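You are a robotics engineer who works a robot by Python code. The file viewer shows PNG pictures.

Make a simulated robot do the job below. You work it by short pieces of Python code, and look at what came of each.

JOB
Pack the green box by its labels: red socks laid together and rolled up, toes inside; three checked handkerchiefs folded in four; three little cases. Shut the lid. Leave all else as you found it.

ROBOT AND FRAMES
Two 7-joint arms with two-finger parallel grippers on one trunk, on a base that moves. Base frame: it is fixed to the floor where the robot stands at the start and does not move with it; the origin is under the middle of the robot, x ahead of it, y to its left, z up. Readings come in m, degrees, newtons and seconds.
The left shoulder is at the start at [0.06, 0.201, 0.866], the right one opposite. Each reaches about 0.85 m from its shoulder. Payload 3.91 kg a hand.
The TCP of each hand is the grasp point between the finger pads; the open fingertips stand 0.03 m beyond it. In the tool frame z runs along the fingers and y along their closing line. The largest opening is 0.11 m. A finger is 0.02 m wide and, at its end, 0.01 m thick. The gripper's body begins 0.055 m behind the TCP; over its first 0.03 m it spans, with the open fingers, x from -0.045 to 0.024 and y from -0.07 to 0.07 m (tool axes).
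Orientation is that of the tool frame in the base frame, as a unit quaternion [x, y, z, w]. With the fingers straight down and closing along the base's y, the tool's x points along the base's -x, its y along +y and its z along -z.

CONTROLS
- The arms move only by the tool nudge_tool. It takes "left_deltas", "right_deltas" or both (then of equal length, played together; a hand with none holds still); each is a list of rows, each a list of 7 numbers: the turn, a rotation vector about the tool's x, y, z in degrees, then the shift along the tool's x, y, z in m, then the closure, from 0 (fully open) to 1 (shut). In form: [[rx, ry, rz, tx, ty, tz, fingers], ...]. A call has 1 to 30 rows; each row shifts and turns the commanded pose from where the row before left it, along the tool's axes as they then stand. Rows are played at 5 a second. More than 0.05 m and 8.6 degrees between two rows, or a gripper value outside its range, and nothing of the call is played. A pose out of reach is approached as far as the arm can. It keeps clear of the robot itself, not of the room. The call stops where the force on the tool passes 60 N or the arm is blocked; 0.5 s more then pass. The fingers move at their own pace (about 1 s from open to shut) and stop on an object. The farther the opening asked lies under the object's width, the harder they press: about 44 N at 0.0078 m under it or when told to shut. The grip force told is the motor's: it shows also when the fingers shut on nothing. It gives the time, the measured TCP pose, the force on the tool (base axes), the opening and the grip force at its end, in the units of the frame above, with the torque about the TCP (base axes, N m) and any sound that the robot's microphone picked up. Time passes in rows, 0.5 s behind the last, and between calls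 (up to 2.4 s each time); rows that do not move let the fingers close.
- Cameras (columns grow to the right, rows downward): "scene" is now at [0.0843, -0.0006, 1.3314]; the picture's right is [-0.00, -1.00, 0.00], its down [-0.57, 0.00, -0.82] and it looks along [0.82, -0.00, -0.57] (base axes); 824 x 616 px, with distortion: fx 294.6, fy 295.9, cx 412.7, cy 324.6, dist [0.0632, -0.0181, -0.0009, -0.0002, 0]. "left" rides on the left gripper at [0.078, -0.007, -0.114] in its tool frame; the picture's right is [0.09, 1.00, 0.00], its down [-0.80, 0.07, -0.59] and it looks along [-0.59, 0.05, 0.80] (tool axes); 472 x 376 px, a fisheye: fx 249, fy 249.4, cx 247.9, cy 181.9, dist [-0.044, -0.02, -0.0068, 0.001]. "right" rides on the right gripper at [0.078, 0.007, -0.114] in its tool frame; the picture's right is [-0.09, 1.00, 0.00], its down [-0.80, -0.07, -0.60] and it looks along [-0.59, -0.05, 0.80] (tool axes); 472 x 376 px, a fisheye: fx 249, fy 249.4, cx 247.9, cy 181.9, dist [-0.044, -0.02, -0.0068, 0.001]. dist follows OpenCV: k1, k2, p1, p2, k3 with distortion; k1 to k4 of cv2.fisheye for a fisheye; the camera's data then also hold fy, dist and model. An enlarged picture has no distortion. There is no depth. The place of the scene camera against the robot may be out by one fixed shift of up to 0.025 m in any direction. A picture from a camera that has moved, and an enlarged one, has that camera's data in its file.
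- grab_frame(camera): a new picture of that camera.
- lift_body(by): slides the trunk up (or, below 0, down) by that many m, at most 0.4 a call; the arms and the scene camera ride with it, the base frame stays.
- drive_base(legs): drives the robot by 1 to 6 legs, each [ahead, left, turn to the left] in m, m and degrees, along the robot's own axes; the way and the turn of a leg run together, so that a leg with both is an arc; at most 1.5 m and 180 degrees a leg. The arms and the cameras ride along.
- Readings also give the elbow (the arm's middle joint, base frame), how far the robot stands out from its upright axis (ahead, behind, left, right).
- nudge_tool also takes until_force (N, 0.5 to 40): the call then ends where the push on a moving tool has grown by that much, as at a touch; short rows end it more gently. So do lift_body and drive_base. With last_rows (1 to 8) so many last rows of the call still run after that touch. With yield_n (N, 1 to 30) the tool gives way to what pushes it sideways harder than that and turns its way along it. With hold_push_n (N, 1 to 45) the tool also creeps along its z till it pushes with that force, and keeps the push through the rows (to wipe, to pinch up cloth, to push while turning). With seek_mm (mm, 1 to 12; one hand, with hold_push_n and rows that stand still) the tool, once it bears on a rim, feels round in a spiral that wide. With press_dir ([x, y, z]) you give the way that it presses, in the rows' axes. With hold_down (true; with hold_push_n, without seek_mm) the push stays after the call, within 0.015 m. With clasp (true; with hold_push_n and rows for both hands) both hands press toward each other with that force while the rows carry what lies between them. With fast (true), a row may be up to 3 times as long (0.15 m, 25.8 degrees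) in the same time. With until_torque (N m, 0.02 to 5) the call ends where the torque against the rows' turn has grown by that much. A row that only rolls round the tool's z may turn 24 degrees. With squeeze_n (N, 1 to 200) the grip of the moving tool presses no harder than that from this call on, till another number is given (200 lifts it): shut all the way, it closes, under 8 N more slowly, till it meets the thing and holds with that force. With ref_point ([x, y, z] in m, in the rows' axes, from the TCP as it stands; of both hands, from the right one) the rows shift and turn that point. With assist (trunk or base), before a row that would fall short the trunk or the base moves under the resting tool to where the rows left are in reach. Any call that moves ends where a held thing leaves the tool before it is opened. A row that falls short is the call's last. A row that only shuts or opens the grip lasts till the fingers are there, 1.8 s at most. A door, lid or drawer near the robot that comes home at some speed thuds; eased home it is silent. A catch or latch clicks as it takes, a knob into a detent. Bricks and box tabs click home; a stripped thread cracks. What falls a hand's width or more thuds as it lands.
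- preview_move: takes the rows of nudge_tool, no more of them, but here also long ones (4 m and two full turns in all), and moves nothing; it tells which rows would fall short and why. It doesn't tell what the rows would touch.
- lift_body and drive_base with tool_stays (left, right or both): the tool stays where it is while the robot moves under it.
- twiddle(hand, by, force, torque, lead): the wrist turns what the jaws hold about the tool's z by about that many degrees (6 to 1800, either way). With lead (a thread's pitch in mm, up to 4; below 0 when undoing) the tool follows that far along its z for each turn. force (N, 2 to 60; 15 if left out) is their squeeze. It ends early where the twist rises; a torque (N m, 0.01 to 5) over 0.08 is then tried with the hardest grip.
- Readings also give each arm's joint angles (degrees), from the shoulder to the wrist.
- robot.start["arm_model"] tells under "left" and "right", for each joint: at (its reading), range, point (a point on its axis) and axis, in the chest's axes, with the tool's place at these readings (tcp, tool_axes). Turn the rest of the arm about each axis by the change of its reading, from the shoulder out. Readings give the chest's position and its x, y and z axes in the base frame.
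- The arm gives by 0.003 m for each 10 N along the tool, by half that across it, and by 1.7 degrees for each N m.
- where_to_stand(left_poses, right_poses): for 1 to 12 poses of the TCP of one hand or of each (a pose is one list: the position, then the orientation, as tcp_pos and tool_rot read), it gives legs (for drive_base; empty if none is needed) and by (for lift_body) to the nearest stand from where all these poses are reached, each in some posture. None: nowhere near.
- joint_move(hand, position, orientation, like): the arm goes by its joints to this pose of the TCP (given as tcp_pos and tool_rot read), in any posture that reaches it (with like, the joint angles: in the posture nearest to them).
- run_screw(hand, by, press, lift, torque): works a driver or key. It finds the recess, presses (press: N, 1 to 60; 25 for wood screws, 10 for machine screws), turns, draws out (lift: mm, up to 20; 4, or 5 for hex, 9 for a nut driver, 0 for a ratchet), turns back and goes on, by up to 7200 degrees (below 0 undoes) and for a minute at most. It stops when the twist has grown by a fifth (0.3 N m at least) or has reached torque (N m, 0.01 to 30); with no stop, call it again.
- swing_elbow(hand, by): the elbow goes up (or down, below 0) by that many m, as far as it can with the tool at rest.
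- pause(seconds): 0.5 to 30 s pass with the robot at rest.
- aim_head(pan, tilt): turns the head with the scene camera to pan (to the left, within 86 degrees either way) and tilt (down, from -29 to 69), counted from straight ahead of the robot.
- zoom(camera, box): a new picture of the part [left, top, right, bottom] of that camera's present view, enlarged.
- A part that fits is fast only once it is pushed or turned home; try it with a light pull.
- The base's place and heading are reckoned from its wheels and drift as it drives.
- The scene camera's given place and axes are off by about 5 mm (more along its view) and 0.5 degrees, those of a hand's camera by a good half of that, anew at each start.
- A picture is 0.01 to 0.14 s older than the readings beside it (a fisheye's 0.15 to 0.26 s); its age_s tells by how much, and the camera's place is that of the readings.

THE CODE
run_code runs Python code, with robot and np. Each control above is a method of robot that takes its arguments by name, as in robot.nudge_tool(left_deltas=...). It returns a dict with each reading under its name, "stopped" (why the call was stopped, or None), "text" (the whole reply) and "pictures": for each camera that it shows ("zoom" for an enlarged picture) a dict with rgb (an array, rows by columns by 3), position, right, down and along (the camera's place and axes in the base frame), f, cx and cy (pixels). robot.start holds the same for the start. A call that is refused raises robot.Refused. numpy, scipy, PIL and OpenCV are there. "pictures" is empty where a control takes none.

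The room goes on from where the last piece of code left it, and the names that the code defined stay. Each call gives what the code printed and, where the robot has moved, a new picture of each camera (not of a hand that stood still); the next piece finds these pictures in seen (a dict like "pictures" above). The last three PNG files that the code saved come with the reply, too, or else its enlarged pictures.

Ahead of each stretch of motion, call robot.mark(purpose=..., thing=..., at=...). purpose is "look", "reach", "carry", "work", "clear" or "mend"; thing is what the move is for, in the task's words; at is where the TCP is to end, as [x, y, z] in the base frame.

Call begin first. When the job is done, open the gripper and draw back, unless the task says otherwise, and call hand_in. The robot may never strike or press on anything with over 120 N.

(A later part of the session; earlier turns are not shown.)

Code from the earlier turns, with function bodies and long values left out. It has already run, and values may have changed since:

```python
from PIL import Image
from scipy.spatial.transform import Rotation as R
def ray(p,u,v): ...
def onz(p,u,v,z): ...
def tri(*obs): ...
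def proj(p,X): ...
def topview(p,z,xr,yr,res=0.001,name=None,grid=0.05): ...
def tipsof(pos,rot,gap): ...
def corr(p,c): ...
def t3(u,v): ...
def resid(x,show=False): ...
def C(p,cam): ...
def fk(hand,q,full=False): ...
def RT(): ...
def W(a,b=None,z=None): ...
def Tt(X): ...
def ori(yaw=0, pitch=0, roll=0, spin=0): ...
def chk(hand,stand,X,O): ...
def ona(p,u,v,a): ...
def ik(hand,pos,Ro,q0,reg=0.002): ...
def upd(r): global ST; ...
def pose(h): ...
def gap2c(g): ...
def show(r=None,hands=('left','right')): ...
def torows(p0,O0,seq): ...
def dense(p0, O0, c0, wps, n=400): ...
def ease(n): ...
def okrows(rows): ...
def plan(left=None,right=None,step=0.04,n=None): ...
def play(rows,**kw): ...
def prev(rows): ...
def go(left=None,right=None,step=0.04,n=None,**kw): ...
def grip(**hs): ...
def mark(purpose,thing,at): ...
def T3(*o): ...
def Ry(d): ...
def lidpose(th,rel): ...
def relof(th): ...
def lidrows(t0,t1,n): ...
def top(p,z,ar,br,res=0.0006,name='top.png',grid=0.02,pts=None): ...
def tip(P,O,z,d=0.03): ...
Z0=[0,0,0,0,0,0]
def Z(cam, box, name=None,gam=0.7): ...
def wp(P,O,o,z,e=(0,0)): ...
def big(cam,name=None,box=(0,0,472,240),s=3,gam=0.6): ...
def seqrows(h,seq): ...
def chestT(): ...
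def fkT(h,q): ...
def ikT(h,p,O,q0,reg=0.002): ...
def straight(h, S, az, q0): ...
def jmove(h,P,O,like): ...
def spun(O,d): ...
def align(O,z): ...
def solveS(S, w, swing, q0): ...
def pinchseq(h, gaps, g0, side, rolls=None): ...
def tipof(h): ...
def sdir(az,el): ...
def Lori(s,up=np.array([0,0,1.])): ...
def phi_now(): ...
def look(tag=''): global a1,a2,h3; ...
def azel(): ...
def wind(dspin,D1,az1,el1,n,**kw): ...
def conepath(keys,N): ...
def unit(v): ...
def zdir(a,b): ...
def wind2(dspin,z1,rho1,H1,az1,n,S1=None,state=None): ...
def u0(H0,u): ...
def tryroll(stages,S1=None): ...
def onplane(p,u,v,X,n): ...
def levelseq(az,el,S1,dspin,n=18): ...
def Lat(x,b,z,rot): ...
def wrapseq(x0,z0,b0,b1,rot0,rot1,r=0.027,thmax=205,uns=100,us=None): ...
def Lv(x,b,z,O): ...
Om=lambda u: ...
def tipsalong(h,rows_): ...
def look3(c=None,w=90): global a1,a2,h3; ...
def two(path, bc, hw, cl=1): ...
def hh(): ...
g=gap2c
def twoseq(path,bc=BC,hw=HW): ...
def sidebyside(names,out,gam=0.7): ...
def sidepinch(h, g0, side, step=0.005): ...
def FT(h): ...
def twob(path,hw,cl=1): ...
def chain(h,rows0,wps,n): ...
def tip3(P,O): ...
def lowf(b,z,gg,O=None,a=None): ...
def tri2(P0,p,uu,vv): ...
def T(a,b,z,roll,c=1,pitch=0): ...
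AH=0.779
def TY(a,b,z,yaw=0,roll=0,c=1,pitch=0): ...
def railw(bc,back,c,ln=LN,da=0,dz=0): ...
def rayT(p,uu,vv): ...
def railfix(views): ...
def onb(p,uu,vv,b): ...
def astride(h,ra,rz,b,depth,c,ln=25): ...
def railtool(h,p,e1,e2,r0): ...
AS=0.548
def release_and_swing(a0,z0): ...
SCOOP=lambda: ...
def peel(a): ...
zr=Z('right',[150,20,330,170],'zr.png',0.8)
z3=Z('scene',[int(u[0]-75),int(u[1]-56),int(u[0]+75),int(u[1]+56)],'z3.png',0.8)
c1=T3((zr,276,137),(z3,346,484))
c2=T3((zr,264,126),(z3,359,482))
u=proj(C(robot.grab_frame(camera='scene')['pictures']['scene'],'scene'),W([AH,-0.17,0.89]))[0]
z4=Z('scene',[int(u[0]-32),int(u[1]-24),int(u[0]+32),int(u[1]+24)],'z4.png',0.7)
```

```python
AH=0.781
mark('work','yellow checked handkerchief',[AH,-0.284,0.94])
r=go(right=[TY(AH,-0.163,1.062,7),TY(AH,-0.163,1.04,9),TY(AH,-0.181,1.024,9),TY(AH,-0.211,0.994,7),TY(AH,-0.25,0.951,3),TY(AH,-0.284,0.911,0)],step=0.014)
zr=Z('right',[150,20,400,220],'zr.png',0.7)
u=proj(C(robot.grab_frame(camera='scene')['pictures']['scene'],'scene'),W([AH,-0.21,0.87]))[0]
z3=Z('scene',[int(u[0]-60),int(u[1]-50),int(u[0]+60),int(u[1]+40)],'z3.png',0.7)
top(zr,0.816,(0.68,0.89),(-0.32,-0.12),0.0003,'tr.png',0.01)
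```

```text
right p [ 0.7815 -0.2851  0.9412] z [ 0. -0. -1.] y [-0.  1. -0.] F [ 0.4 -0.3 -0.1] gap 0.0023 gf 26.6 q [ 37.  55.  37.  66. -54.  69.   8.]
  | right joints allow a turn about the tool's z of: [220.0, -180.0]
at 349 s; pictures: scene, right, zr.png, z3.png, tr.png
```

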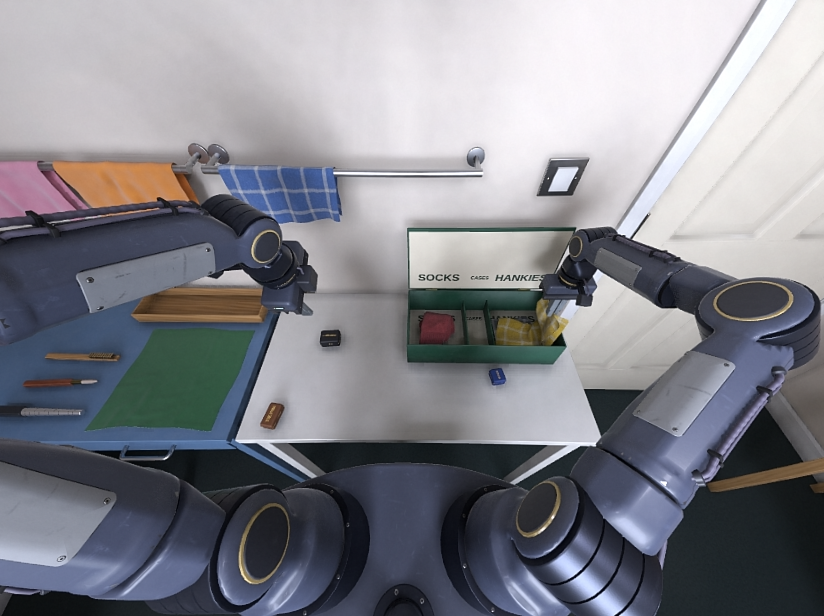

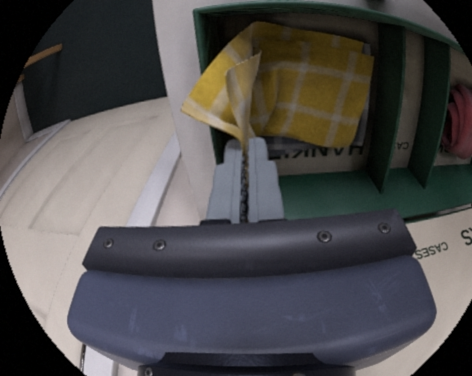

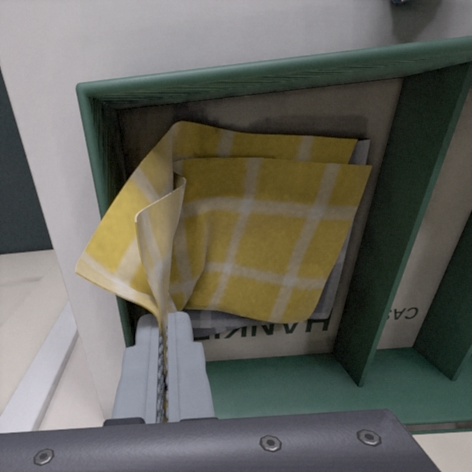

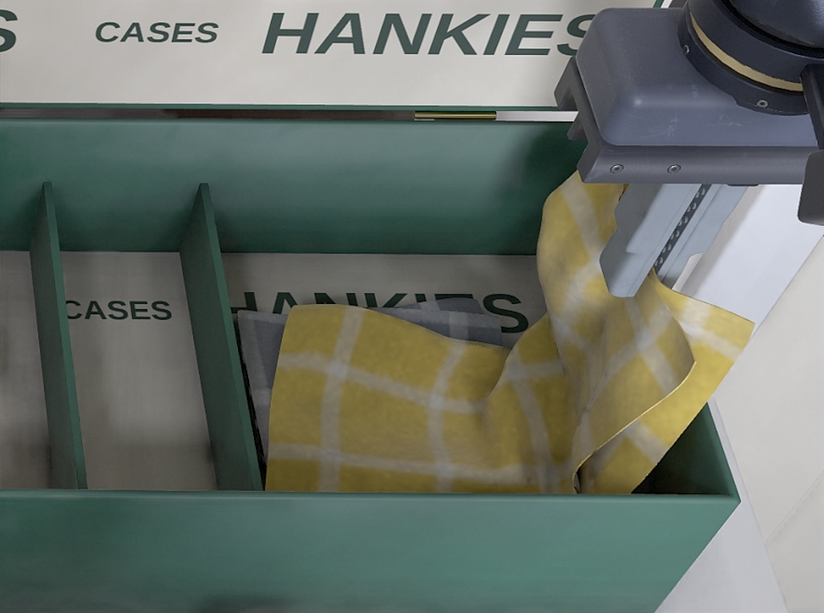

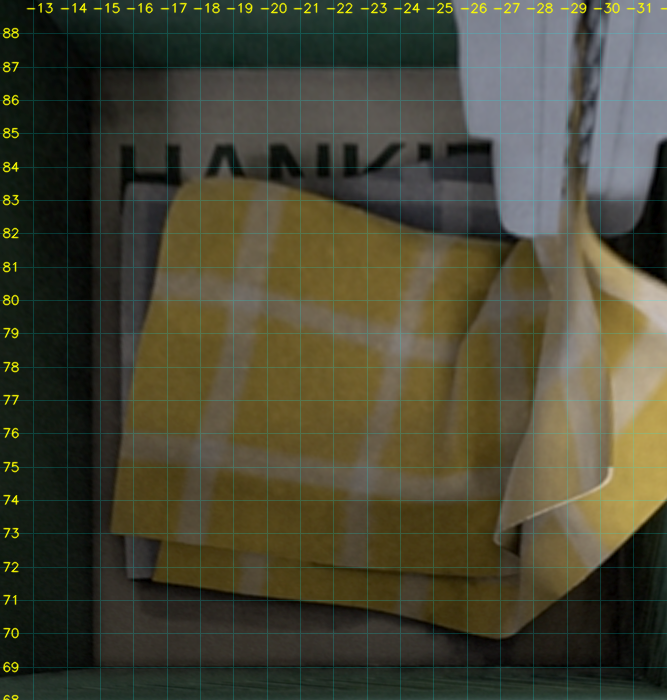

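```python
mark('work','yellow checked handkerchief',[0.775,-0.18,0.878])
r=go(right=[TY(0.777,-0.274,0.902,-3,-2),TY(0.773,-0.24,0.895,-7,-8),TY(0.773,-0.207,0.875,-10,-15),TY(0.775,-0.189,0.85,-10,-18)],step=0.014)
zr=Z('right',[110,20,350,230],'zr.png',0.7)
z3=Z('scene',[int(u[0]-45),int(u[1]-35),int(u[0]+55),int(u[1]+40)],'z3.png',0.7)
top(zr,0.82,(0.68,0.89),(-0.32,-0.12),0.0003,'tr.png',0.01)
```

```text
right p [ 0.7769 -0.1803  0.8789] z [-0.05 -0.3  -0.95] y [ 0.17  0.94 -0.31] F [ 0.2 -0.2 -0.3] gap 0.0023 gf 26.6 q [ 18.  63.  24.  73. -67.  68.  45.]
  | right joints allow a turn about the tool's z of: [190.0, -220.0]
at 353 s; pictures: scene, right, zr.png, z3.png, tr.png
```

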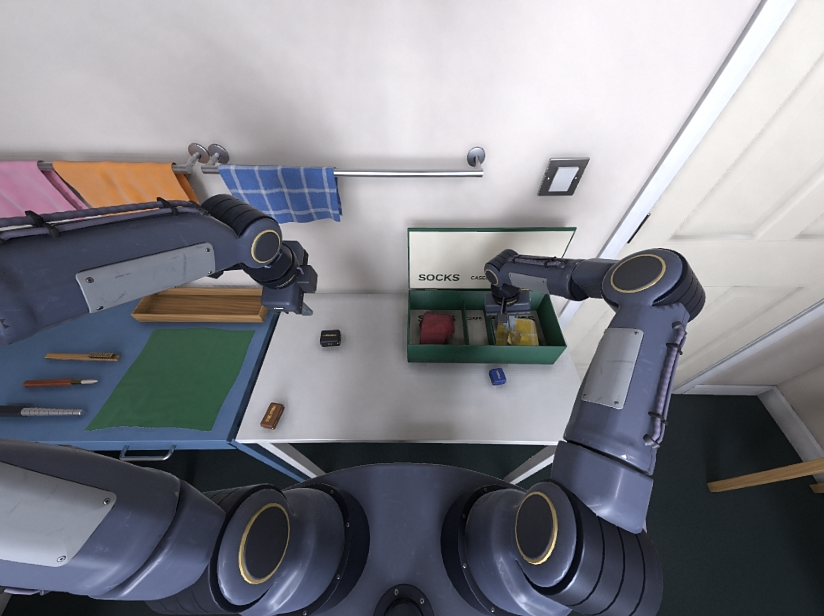

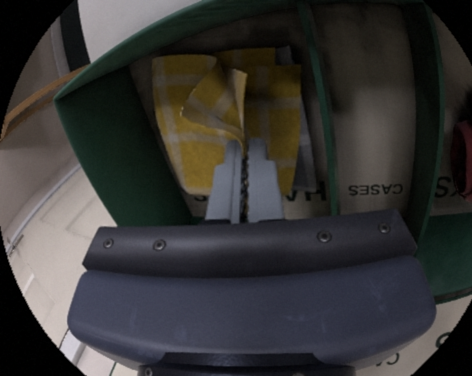

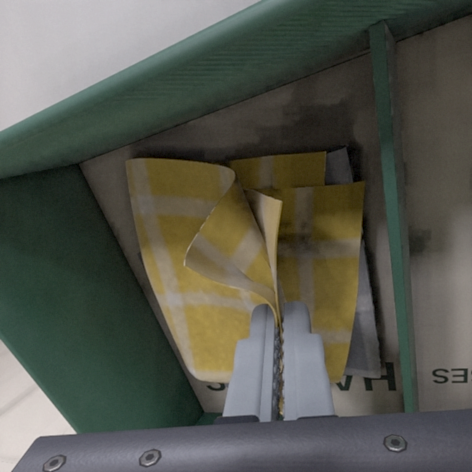

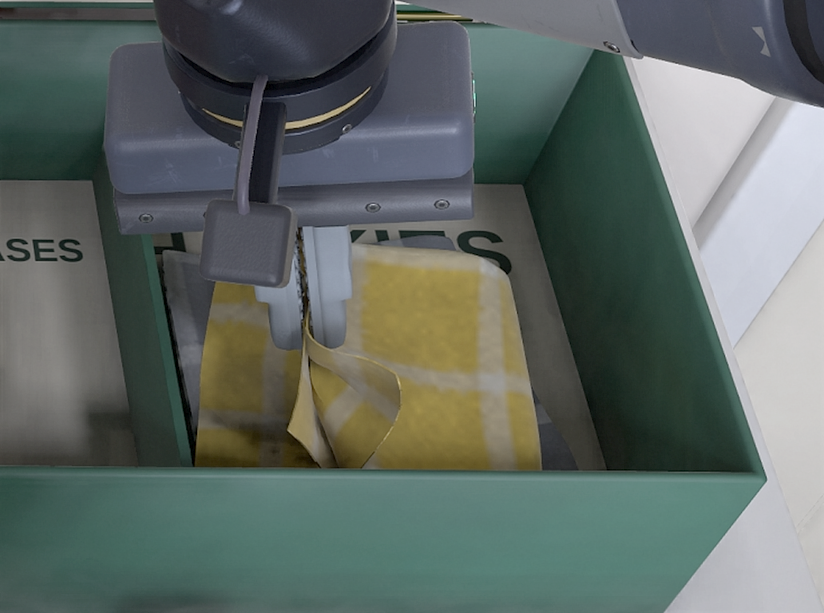

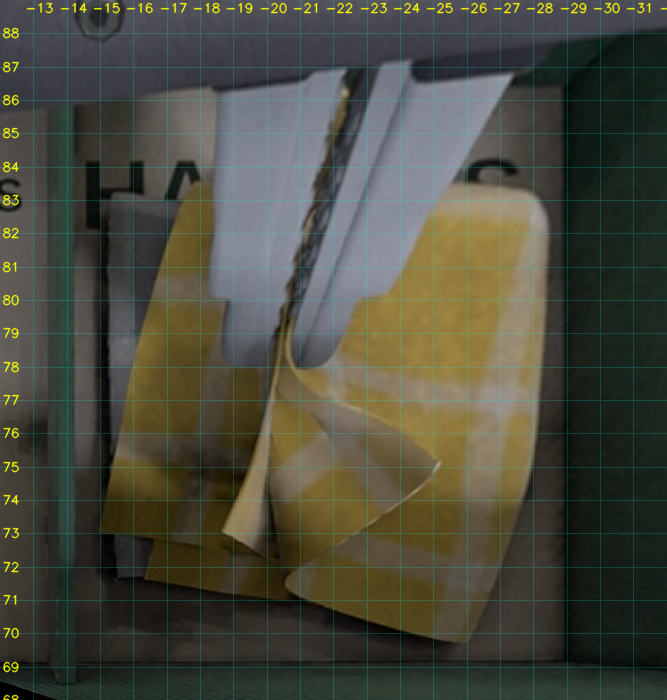

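```python
mark('work','yellow checked handkerchief',[0.777,-0.171,0.857])
r=go(right=[TY(0.7755,-0.185,0.841,-10,-27),TY(0.776,-0.1865,0.831,-10,-30)],n=4)
mark('clear','yellow checked handkerchief',[0.77,-0.15,0.94])
rows=seqrows('right',[TY(0.776,-0.1865,0.831,-10,-30,g(0.016)),TY(0.776,-0.186,0.832,-10,-30,g(0.016)),TY(0.775,-0.181,0.837,-10,-30,g(0.016))])
rows=chain('right',rows,[TY(0.772,-0.168,0.852,-10,-28,g(0.016)),TY(0.77,-0.165,0.905,-6,-15,g(0.016))],6)
r=play({'right':rows})
zr=Z('right',[110,20,350,230],'zr.png',0.7)
z3=Z('scene',[int(u[0]-45),int(u[1]-35),int(u[0]+55),int(u[1]+40)],'z3.png',0.7)
top(zr,0.82,(0.68,0.89),(-0.32,-0.12),0.0003,'tr.png',0.01)
```

```text
right p [ 0.7788 -0.1715  0.8569] z [-0.09 -0.49 -0.87] y [ 0.15  0.85 -0.5 ] F [ 0.1 -0.1 -0.5] gap 0.0023 gf 26.4 q [ 11.  70.  19.  68. -73.  75.  51.]
  | right joints allow a turn about the tool's z of: [180.0, -220.0]
right p [ 0.7708 -0.1572  0.9341] z [-0.03 -0.26 -0.97] y [ 0.1   0.96 -0.26] F [ 0.4 -0.5 -0.2] gap 0.0164 gf 0.1 q [ 17.  56.  28.  77. -64.  71.  41.]
  | right joints allow a turn about the tool's z of: [200.0, -210.0]
at 356 s; pictures: scene, right, zr.png, z3.png, tr.png
```

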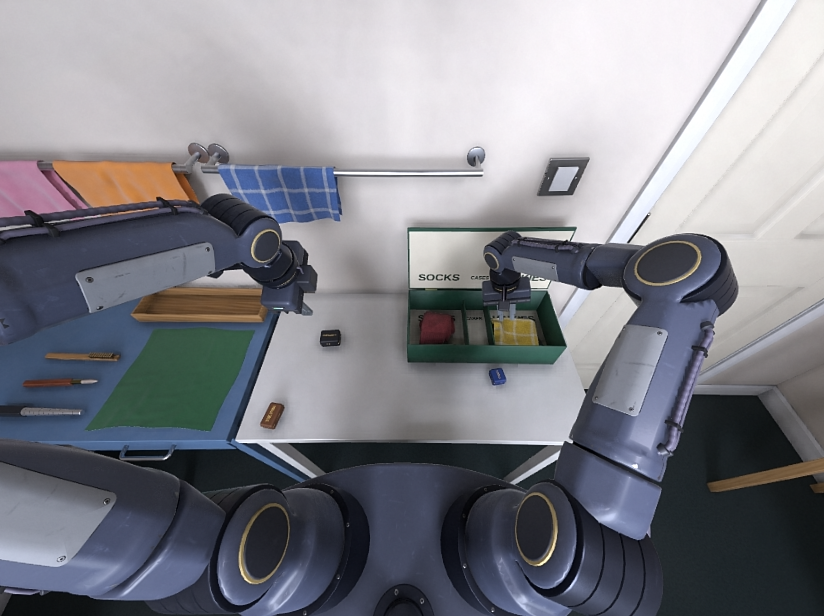

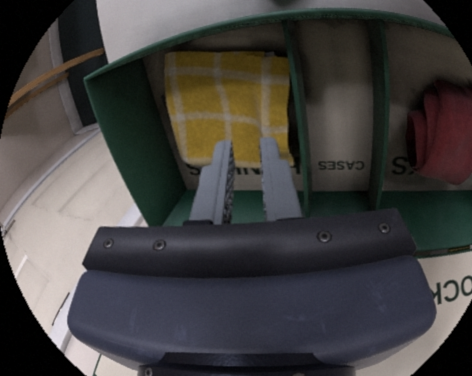

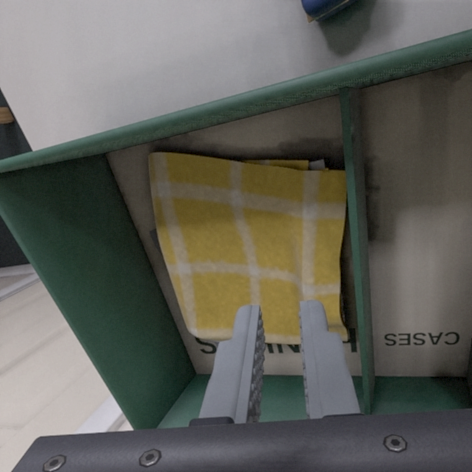

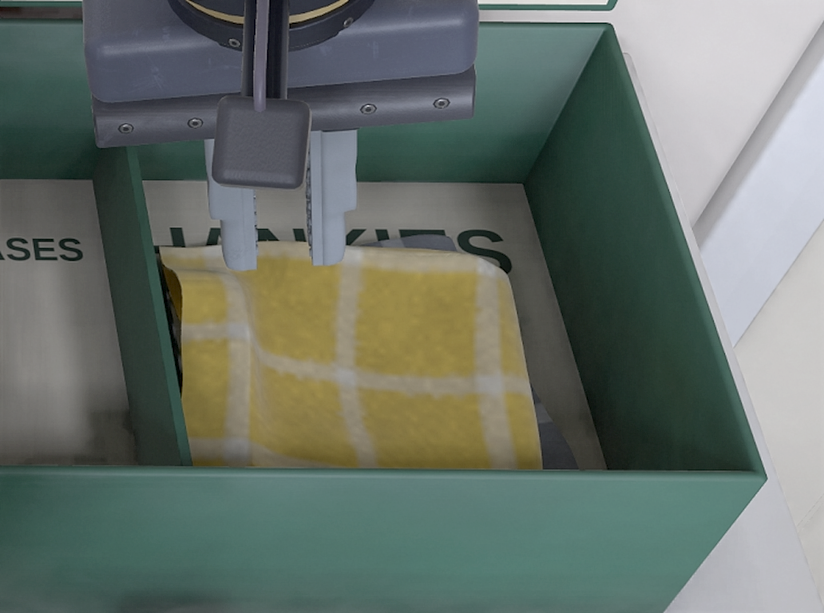

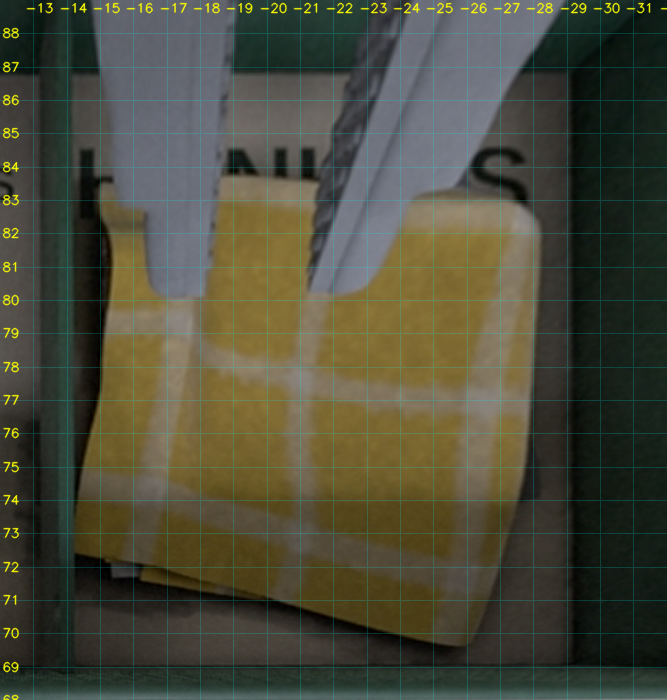

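```python
zs=Z('scene',[190,135,360,240],'zs.png',0.9)
```

```text
at 356 s; pictures: zs.png
```

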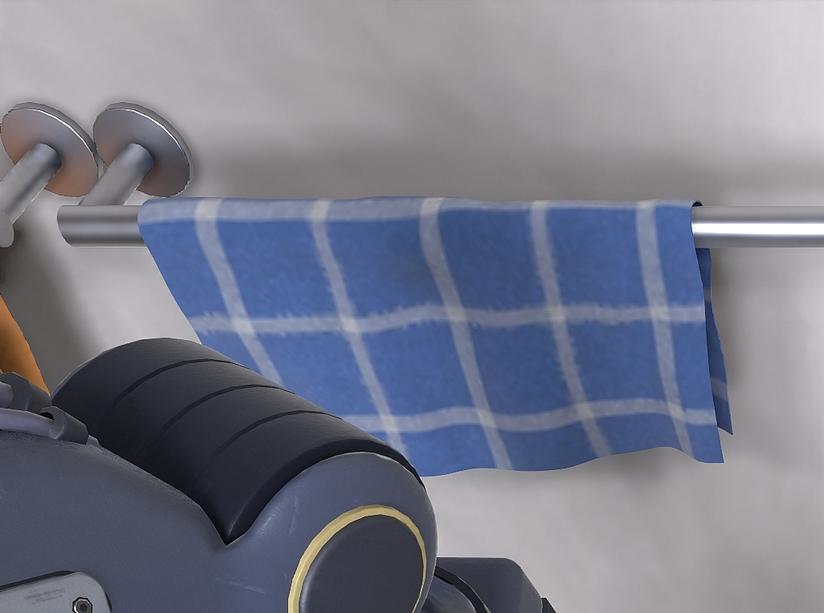

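```python
eL=ona(zs,139,225,0.886); eR=ona(zs,692,227,0.886); print(eL,eR, ona(zs,100,226,0.894),ona(zs,760,227,0.894))
TILT=30
def oriH(h,ln,tilt=0):
    O=ori(-90,0,ln) if h=='left' else ori(90,0,-ln)
    return O@R.from_euler('y',-tilt,degrees=True).as_matrix()
def astride2(h,ra,rz,b,depth,c,ln,tilt=0):
    O=oriH(h,ln,tilt); d=oriH(h,ln)[:,2]
    return (tip3(np.array([ra,b,rz])+d*depth,O),O,c)
bl=eL[1]-0.016; br=eR[1]+0.021; print(bl,br, oriH('right',34,30)[:,2])
RL=(0.8945,1.2385); RR=(0.893,1.2415)
w=dict(left=[(tip3([0.77,0.44,1.27],oriH('left',30)),oriH('left',30),g(0.044)),astride2('left',*RL,bl,-0.04,g(0.046),34)],
       right=[([0.755,-0.145,1.03],ori(12,0,-5),g(0.025)),([0.71,-0.02,1.17],ori(50,10,-8),g(0.035)),(tip3([0.79,0.22,1.285],oriH('right',33,27)),oriH('right',33,27),g(0.045)),astride2('right',*RR,br,-0.042,g(0.046),34,TILT)])
rows=plan(**w,step=0.04); print(len(rows['left']))
pv=robot.preview_move(left_deltas=rows['left'],right_deltas=rows['right'])['text']; print(pv)
# is the grasp pose itself in reach?
w2={'left':w['left']+[astride2('left',*RL,bl,0.004,g(0.036),34)],'right':w['right']+[astride2('right',*RR,br,0.001,g(0.036),34,TILT)]}
r2=plan(**w2,step=0.04); print(robot.preview_move(left_deltas=r2['left'],right_deltas=r2['right'])['text'])
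```

```text
[0.886  0.4951 1.244 ] [0.886  0.2604 1.2444] [0.894  0.5176 1.2394] [0.894  0.2335 1.2404]
0.47914858105116354 0.2813609257394212 [ 0.4843  0.5    -0.718 ]
21
every row is in reach
every row is in reach
at 356 s; pictures: scene
```

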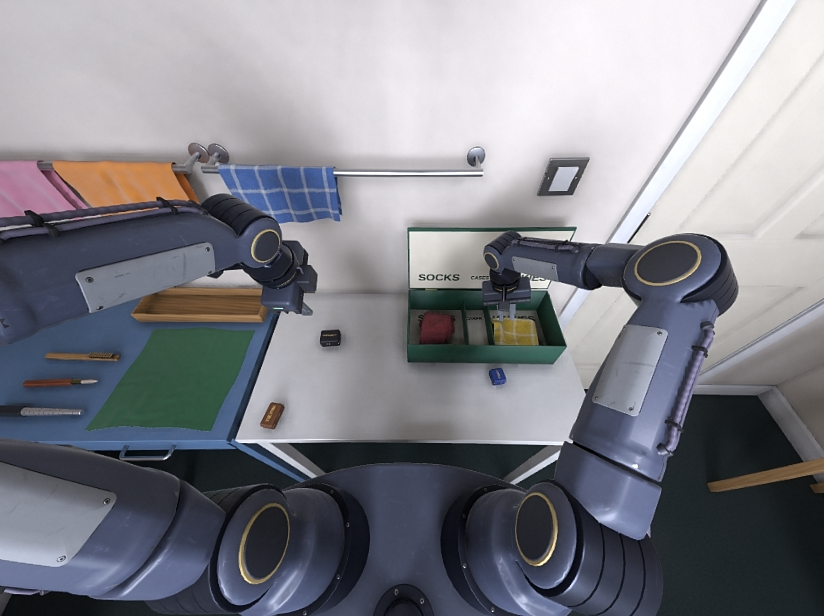

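```python
mark('reach','blue checked handkerchief',[0.856,0.38,1.296])
r=play(rows)
zl=Z('left',[150,40,350,240],'zl.png',0.8); zr=Z('right',[150,60,350,260],'zr.png',0.8); sidebyside(['zl.png','zr.png'],'zz.png',1)
zs=Z('scene',[190,115,380,245],'zs.png',0.9); Image.open('zz.png').save('zz.png')
```

```text
left p [0.8555 0.4786 1.2965] z [ 0.55 -0.   -0.83] y [0.83 0.   0.55] F [-0.   0.6  0.5] gap 0.046 gf 0.0 q [ 11.  32.  12.  42. -22.  71. -99.]
right p [0.8533 0.267  1.2971] z [ 0.49  0.49 -0.72] y [-0.83 -0.   -0.56] F [0.5 0.1 0.7] gap 0.0464 gf 0.1 q [-24.  64.  60.  27. -66.  71. -56.]
  | left joints allow a turn about the tool's z of: [80.0, -280.0] | right joints allow a turn about the tool's z of: [230.0, -110.0]
at 361 s; pictures: scene, right, left, zr.png, zs.png, zz.png
```

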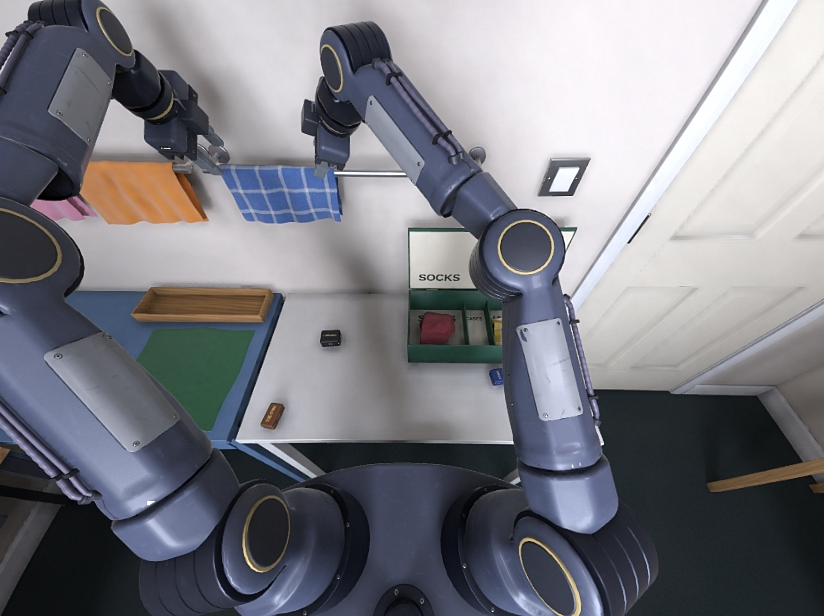

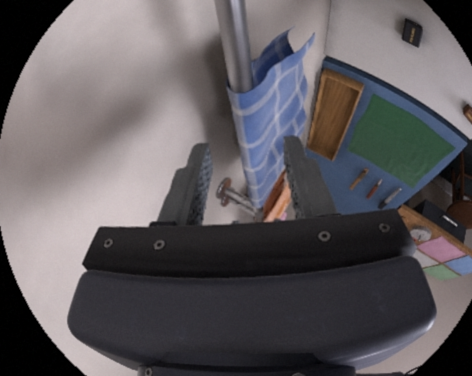

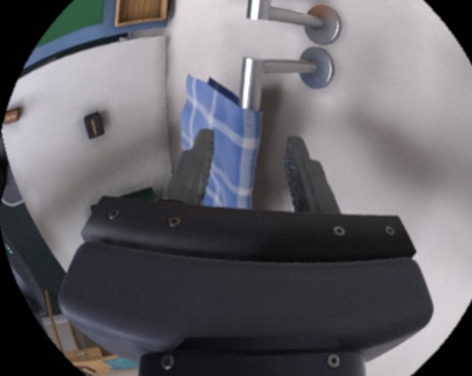

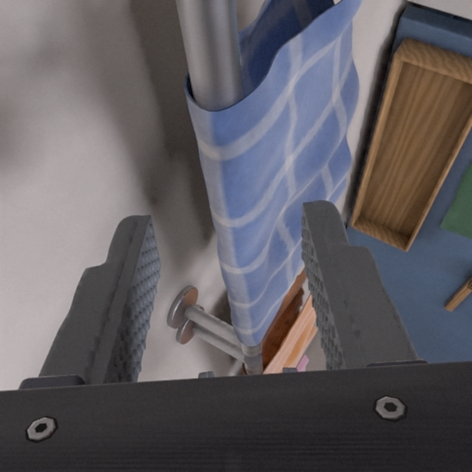

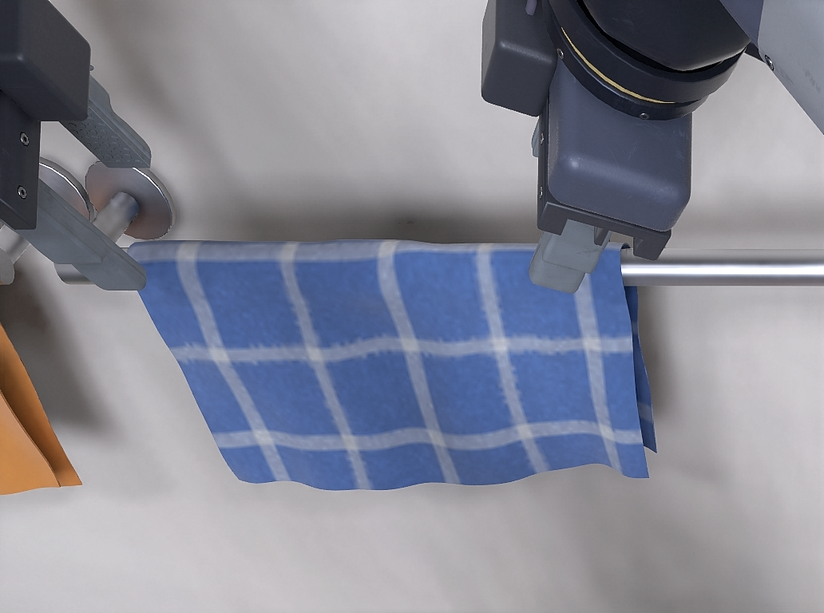

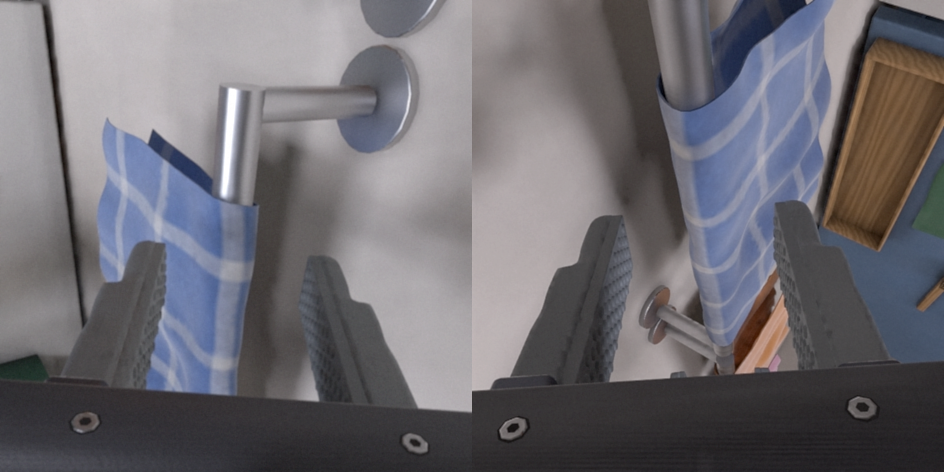

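```python
print('L',railtool('left',zl,(215,160),(258,160),0.008),'R',railtool('right',zr,(179,20),(238,20),0.008))
print('L',railfix([(zl,(215,160),(258,160)),(zs,(700,251),(700,287))]))
print('R',railfix([(zr,(179,20),(238,20)),(zs,(700,251),(700,287))]))
print('edges',np.round(Tt(onz(zl,234,205,1.2465)),4),np.round(Tt(onz(zr,215,110,1.248)),4))
print('front corners',T3((zl,108,119),(zs,241,481)))
```

```text
L (array([0.8948, 1.238 ]), 'lat', np.float64(0.0003), 'beyond tip', np.float64(0.0404)) R (array([0.8905, 1.2406]), 'lat', np.float64(0.0011), 'beyond tip', np.float64(0.0361))
  dist for r=.009 [0.9081 1.2196] dir [ 0.58 -0.81]
  dist for r=.009 [1.0009 1.1841] dir [ 0.89 -0.46]
L [0.8933 1.24  ]
  dist for r=.009 [0.8999 1.2283] dir [ 0.61 -0.79]
  dist for r=.009 [1.0009 1.1841] dir [ 0.89 -0.46]
R [0.8893 1.2421]
edges [0.8895 0.4922 1.2465] [0.8867 0.2608 1.248 ]
front corners (array([0.8897, 0.4959, 1.1234]), [0.0004, 0.0004])
at 361 s; pictures: none, as the robot has not moved
```

```python
RL=(0.8937,1.2385); RR=(0.891,1.2415); bl,br=0.4765,0.281
mark('reach','blue checked handkerchief',[0.878,0.38,1.263])
r=go(left=[astride2('left',*RL,bl,0.003,g(0.032),34)],right=[astride2('right',*RR,br,0.0005,g(0.032),34,TILT)],n=5)
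r=play({'left':[Z0+[1]],'right':[Z0+[1]]},squeeze_n=12)
zl=Z('left',[180,70,320,210],'zl.png',0.8); zr=Z('right',[180,70,320,210],'zr.png',0.8); sidebyside(['zl.png','zr.png'],'zz.png',1)
zs=Z('scene',[190,115,380,245],'zs.png',0.9); Image.open('zz.png').save('zz.png')
```

```text
left p [0.8785 0.4768 1.2604] z [ 0.56 -0.   -0.83] y [ 0.83 -0.    0.56] F [-0.1  0.6  0.4] gap 0.032 gf 0.1 q [ 11.  36.  12.  43. -23.  66. -98.]
right p [0.877  0.2659 1.2622] z [ 0.48  0.5  -0.72] y [-0.83  0.   -0.56] F [0.1 0.2 1.1] gap 0.0331 gf 0.0 q [-23.  68.  59.  25. -65.  68. -58.]
  | left joints allow a turn about the tool's z of: [80.0, -290.0] | right joints allow a turn about the tool's z of: [230.0, -110.0]
left p [0.8771 0.4769 1.26  ] z [ 0.56  0.   -0.83] y [0.83 0.   0.56] F [-3.9 -0.3  0.4] gap 0.0183 gf 12.9 q [ 11.  36.  12.  44. -23.  66. -98.]
right p [0.8764 0.2665 1.2632] z [ 0.48  0.5  -0.72] y [-0.83 -0.   -0.56] F [-0.7  1.3  3. ] gap 0.0183 gf 10.5 q [-23.  68.  59.  25. -65.  68. -59.]
  | left joints allow a turn about the tool's z of: [80.0, -290.0] | right joints allow a turn about the tool's z of: [230.0, -110.0]
at 365 s; pictures: scene, right, left, zr.png, zs.png, zz.png
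```

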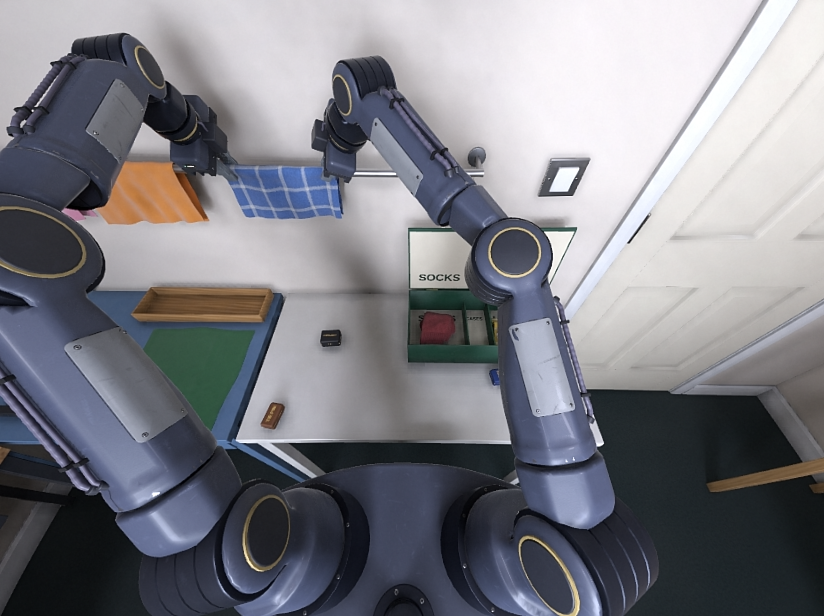

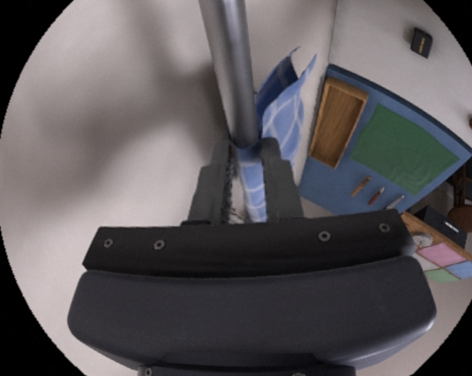

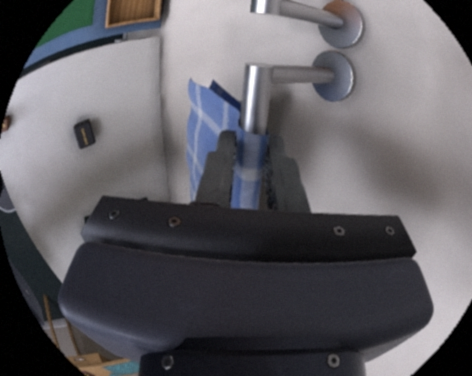

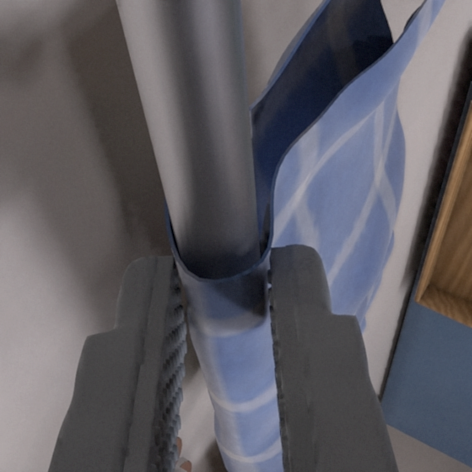

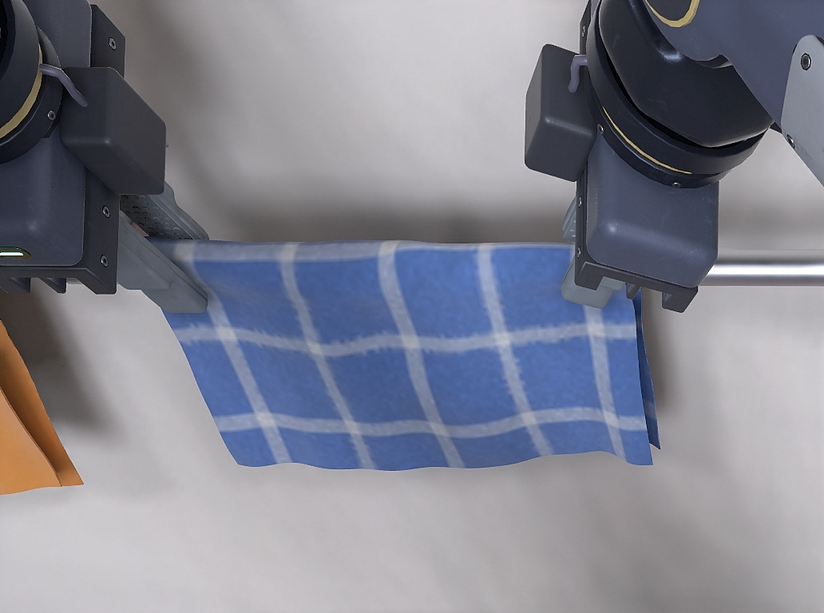

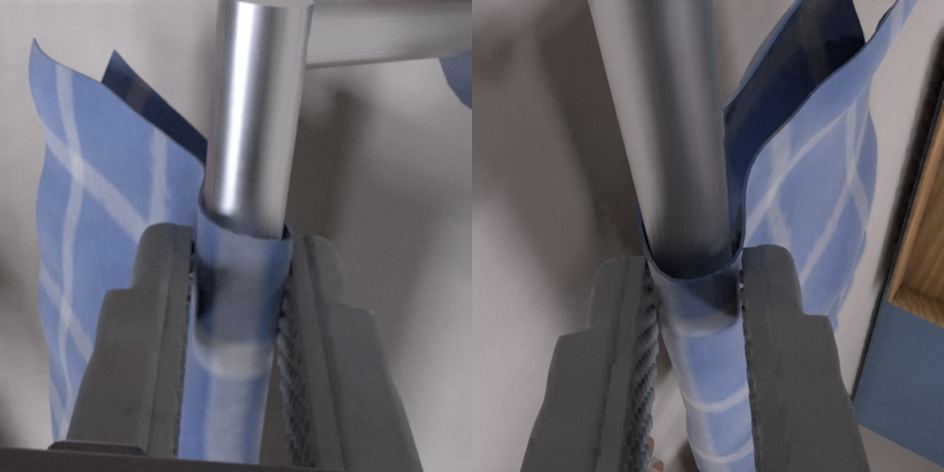

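```python
mark('carry','blue checked handkerchief',[0.865,0.38,1.28])
st=[0.0015,0.002,0.002,0.002,0.002,0.002,0.002,0.002,0.002,0.003,0]
ct,stt=np.cos(np.radians(TILT)),np.sin(np.radians(TILT))
dR=oriH('right',34,TILT).T@oriH('right',34)[:,2]; print(dR)
rows={'left':[[0,0,0,0,-0.001 if i==0 else 0,-d,1] for i,d in enumerate(st)],'right':[[0,0,0,float(-d*dR[0]),0,float(-d*dR[2]),1] for i,d in enumerate(st)]}
r=play(rows,squeeze_n=14)
zl=Z('left',[180,70,320,210],'zl.png',0.8); zr=Z('right',[180,70,320,210],'zr.png',0.8); sidebyside(['zl.png','zr.png'],'zz.png',1)
zs=Z('scene',[190,115,380,245],'zs.png',0.9); Image.open('zz.png').save('zz.png')
```

```text
[0.5   0.    0.866]
left p [0.8663 0.4768 1.2772] z [ 0.56  0.   -0.83] y [0.83 0.   0.56] F [0.1 0.7 0.4] gap 0.0094 gf 16.9 q [ 11.  33.  12.  44. -22.  67. -98.]
right p [0.8654 0.266  1.2794] z [ 0.48  0.5  -0.72] y [-0.83 -0.   -0.56] F [0.4 0.2 1.4] gap 0.002 gf 13.7 q [-23.  66.  59.  26. -65.  69. -57.]
  | left joints allow a turn about the tool's z of: [80.0, -280.0] | right joints allow a turn about the tool's z of: [230.0, -110.0]
at 368 s; pictures: scene, right, left, zr.png, zs.png, zz.png
```

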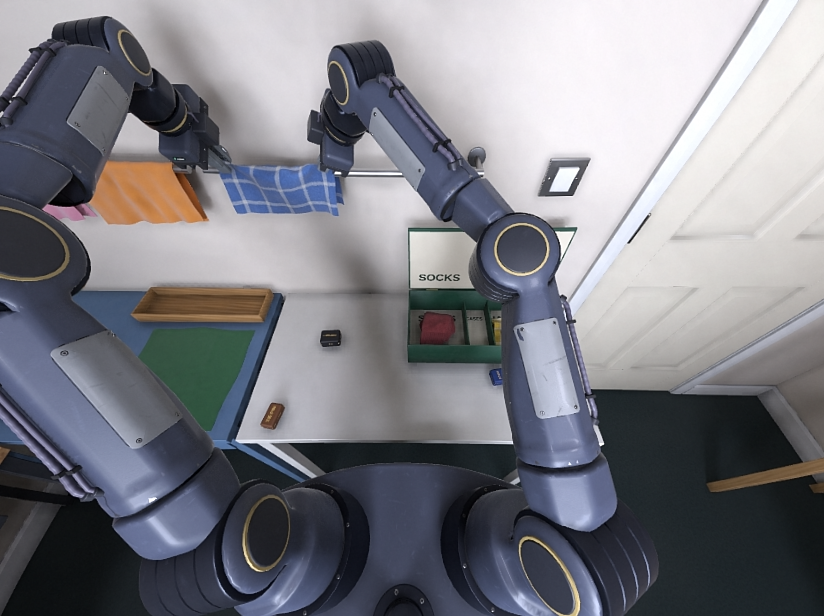

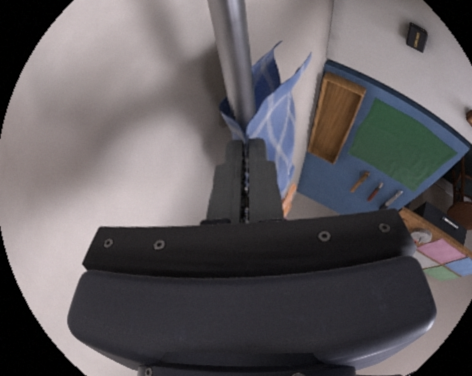

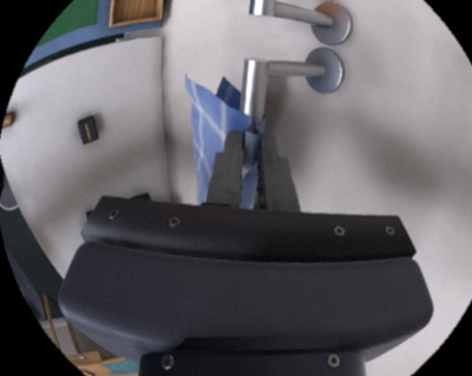

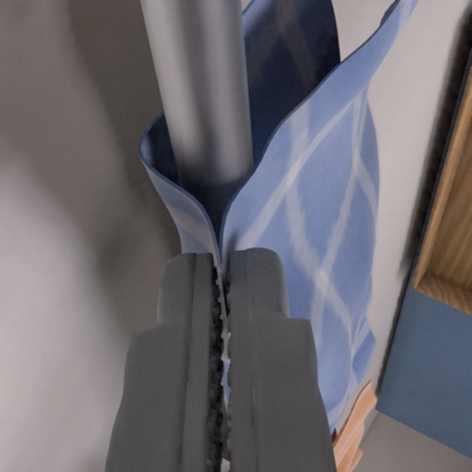

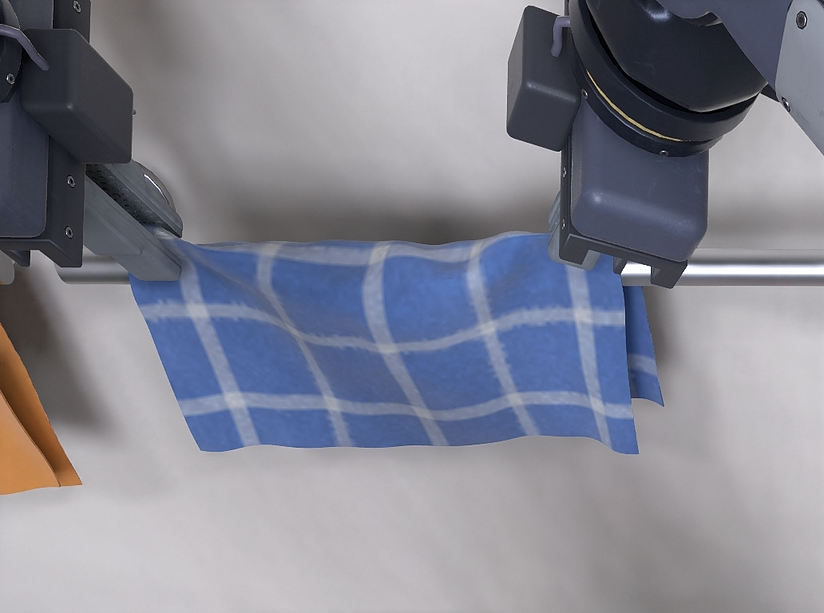

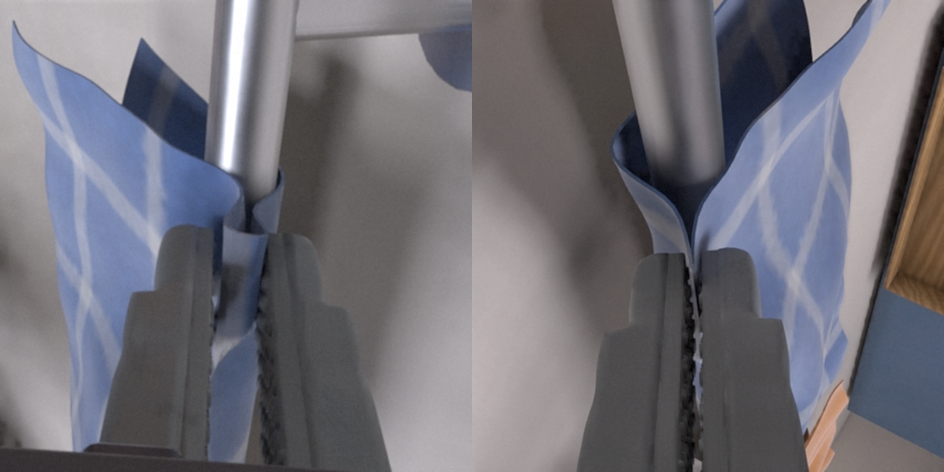

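```python
def twot(path,hw,cl=1):
    Lw=[];Rw=[]
    for w in path:
        a,bc,z,ln=w[:4]; c=w[4] if len(w)>4 else cl
        Ol=oriH('left',ln); Or=oriH('right',ln,TILT)
        Lw.append((tip3([a,bc+hw,z],Ol),Ol,c)); Rw.append((tip3([a,bc-hw,z+0.002],Or),Or,c))
    return dict(left=Lw,right=Rw)
HW3=0.0995; BE=-0.283
w=twot([(0.852,0.379,1.278,34),(0.805,0.377,1.29,33),(0.752,0.365,1.275,29),(0.66,0.22,1.18,17),(0.57,-0.08,1.04,5),(0.487,BE+0.013,0.965,0),(0.466,BE,0.935,0)],HW3)
rows=plan(**w,n=29); print(len(rows['left']))
for h in rows: rows[h]=[Z0+[1]]+rows[h]
pv=robot.preview_move(left_deltas=rows['left'][:30],right_deltas=rows['right'][:30])['text']; print(pv)
def sep(rows):
    out={}
    for h in rows:
        p,O=pose(h); L=[]
        for rw in rows[h]:
            p=p+O@np.array(rw[3:6]); O=O@R.from_rotvec(np.radians(rw[:3])).as_matrix(); L.append(p+0.03*O[:,2])
        out[h]=np.array(L)
    return np.round(np.linalg.norm(out['left']-out['right'],axis=1),4)
print(sep(rows))
```

```text
29
every row is in reach
[0.1959 0.1977 0.1995 0.1993 0.2001 0.2005 0.2012 0.2016 0.2017 0.2016
 0.2013 0.2011 0.201  0.2009 0.2008 0.2007 0.2006 0.2004 0.2003 0.2002
 0.2    0.1999 0.1999 0.1997 0.1995 0.1994 0.1992 0.1991 0.199  0.199 ]
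at 368 s; pictures: scene
```

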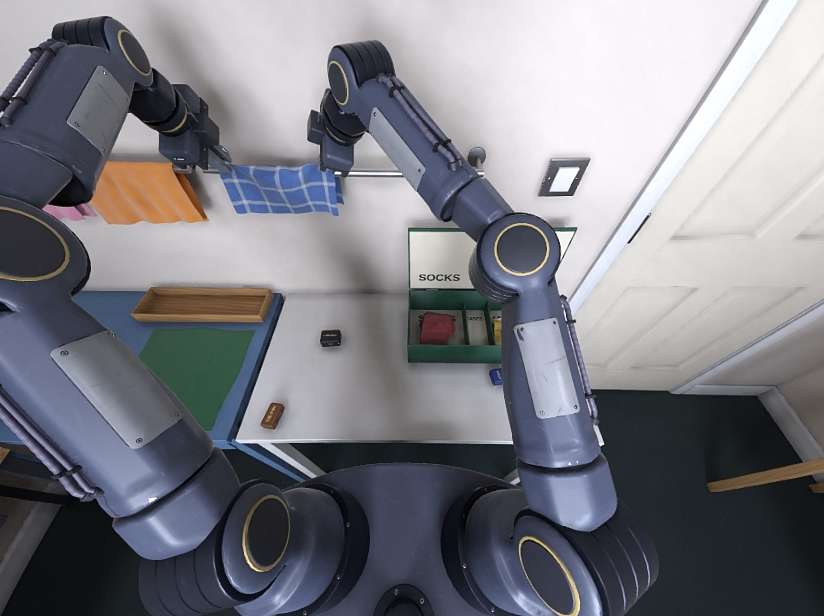

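```python
v=np.array([0.3,0.45,0.5,0.5,0.5,0.5,0.5,0.55,0.65,0.8,0.95]+[1.1]*14+[0.95,0.75,0.5,0.25]); us=np.cumsum(v)/v.sum()
rows={}
for h in w:
    p,O=pose(h); f,L=dense(p,O,1,w[h]); rows[h]=[Z0+[1]]+torows(p,O,[f(x) for x in us])
print(len(rows['left']),okrows(rows['left']),okrows(rows['right']),sep(rows).max())
mark('carry','blue checked handkerchief',[0.466,BE,0.965])
r=play(rows,squeeze_n=25)
look3([0.47,BE,0.88],80); hh()
```

```text
30 True True 0.2017
left p [ 0.4642 -0.1818  0.9624] z [ 0.  0. -1.] y [ 1. -0.  0.] F [-0.1  0.5  0.3] gap 0.0023 gf 25.7 q [-53.  73.  24.  73. -37.  62.  -1.]
right p [ 0.4668 -0.3965  0.9609] z [ 0.    0.5  -0.86] y [-1.  0. -0.] F [0.5 0.  0.1] gap 0.002 gf 25.4 q [ 110.   65.   92.   94.  -56.   92. -105.]
  | left joints allow a turn about the tool's z of: [180.0, -220.0] | right joints allow a turn about the tool's z of: [320.0, -70.0]
at 376 s; pictures: scene, right, left, h2.png, hh.png, h3.png
```

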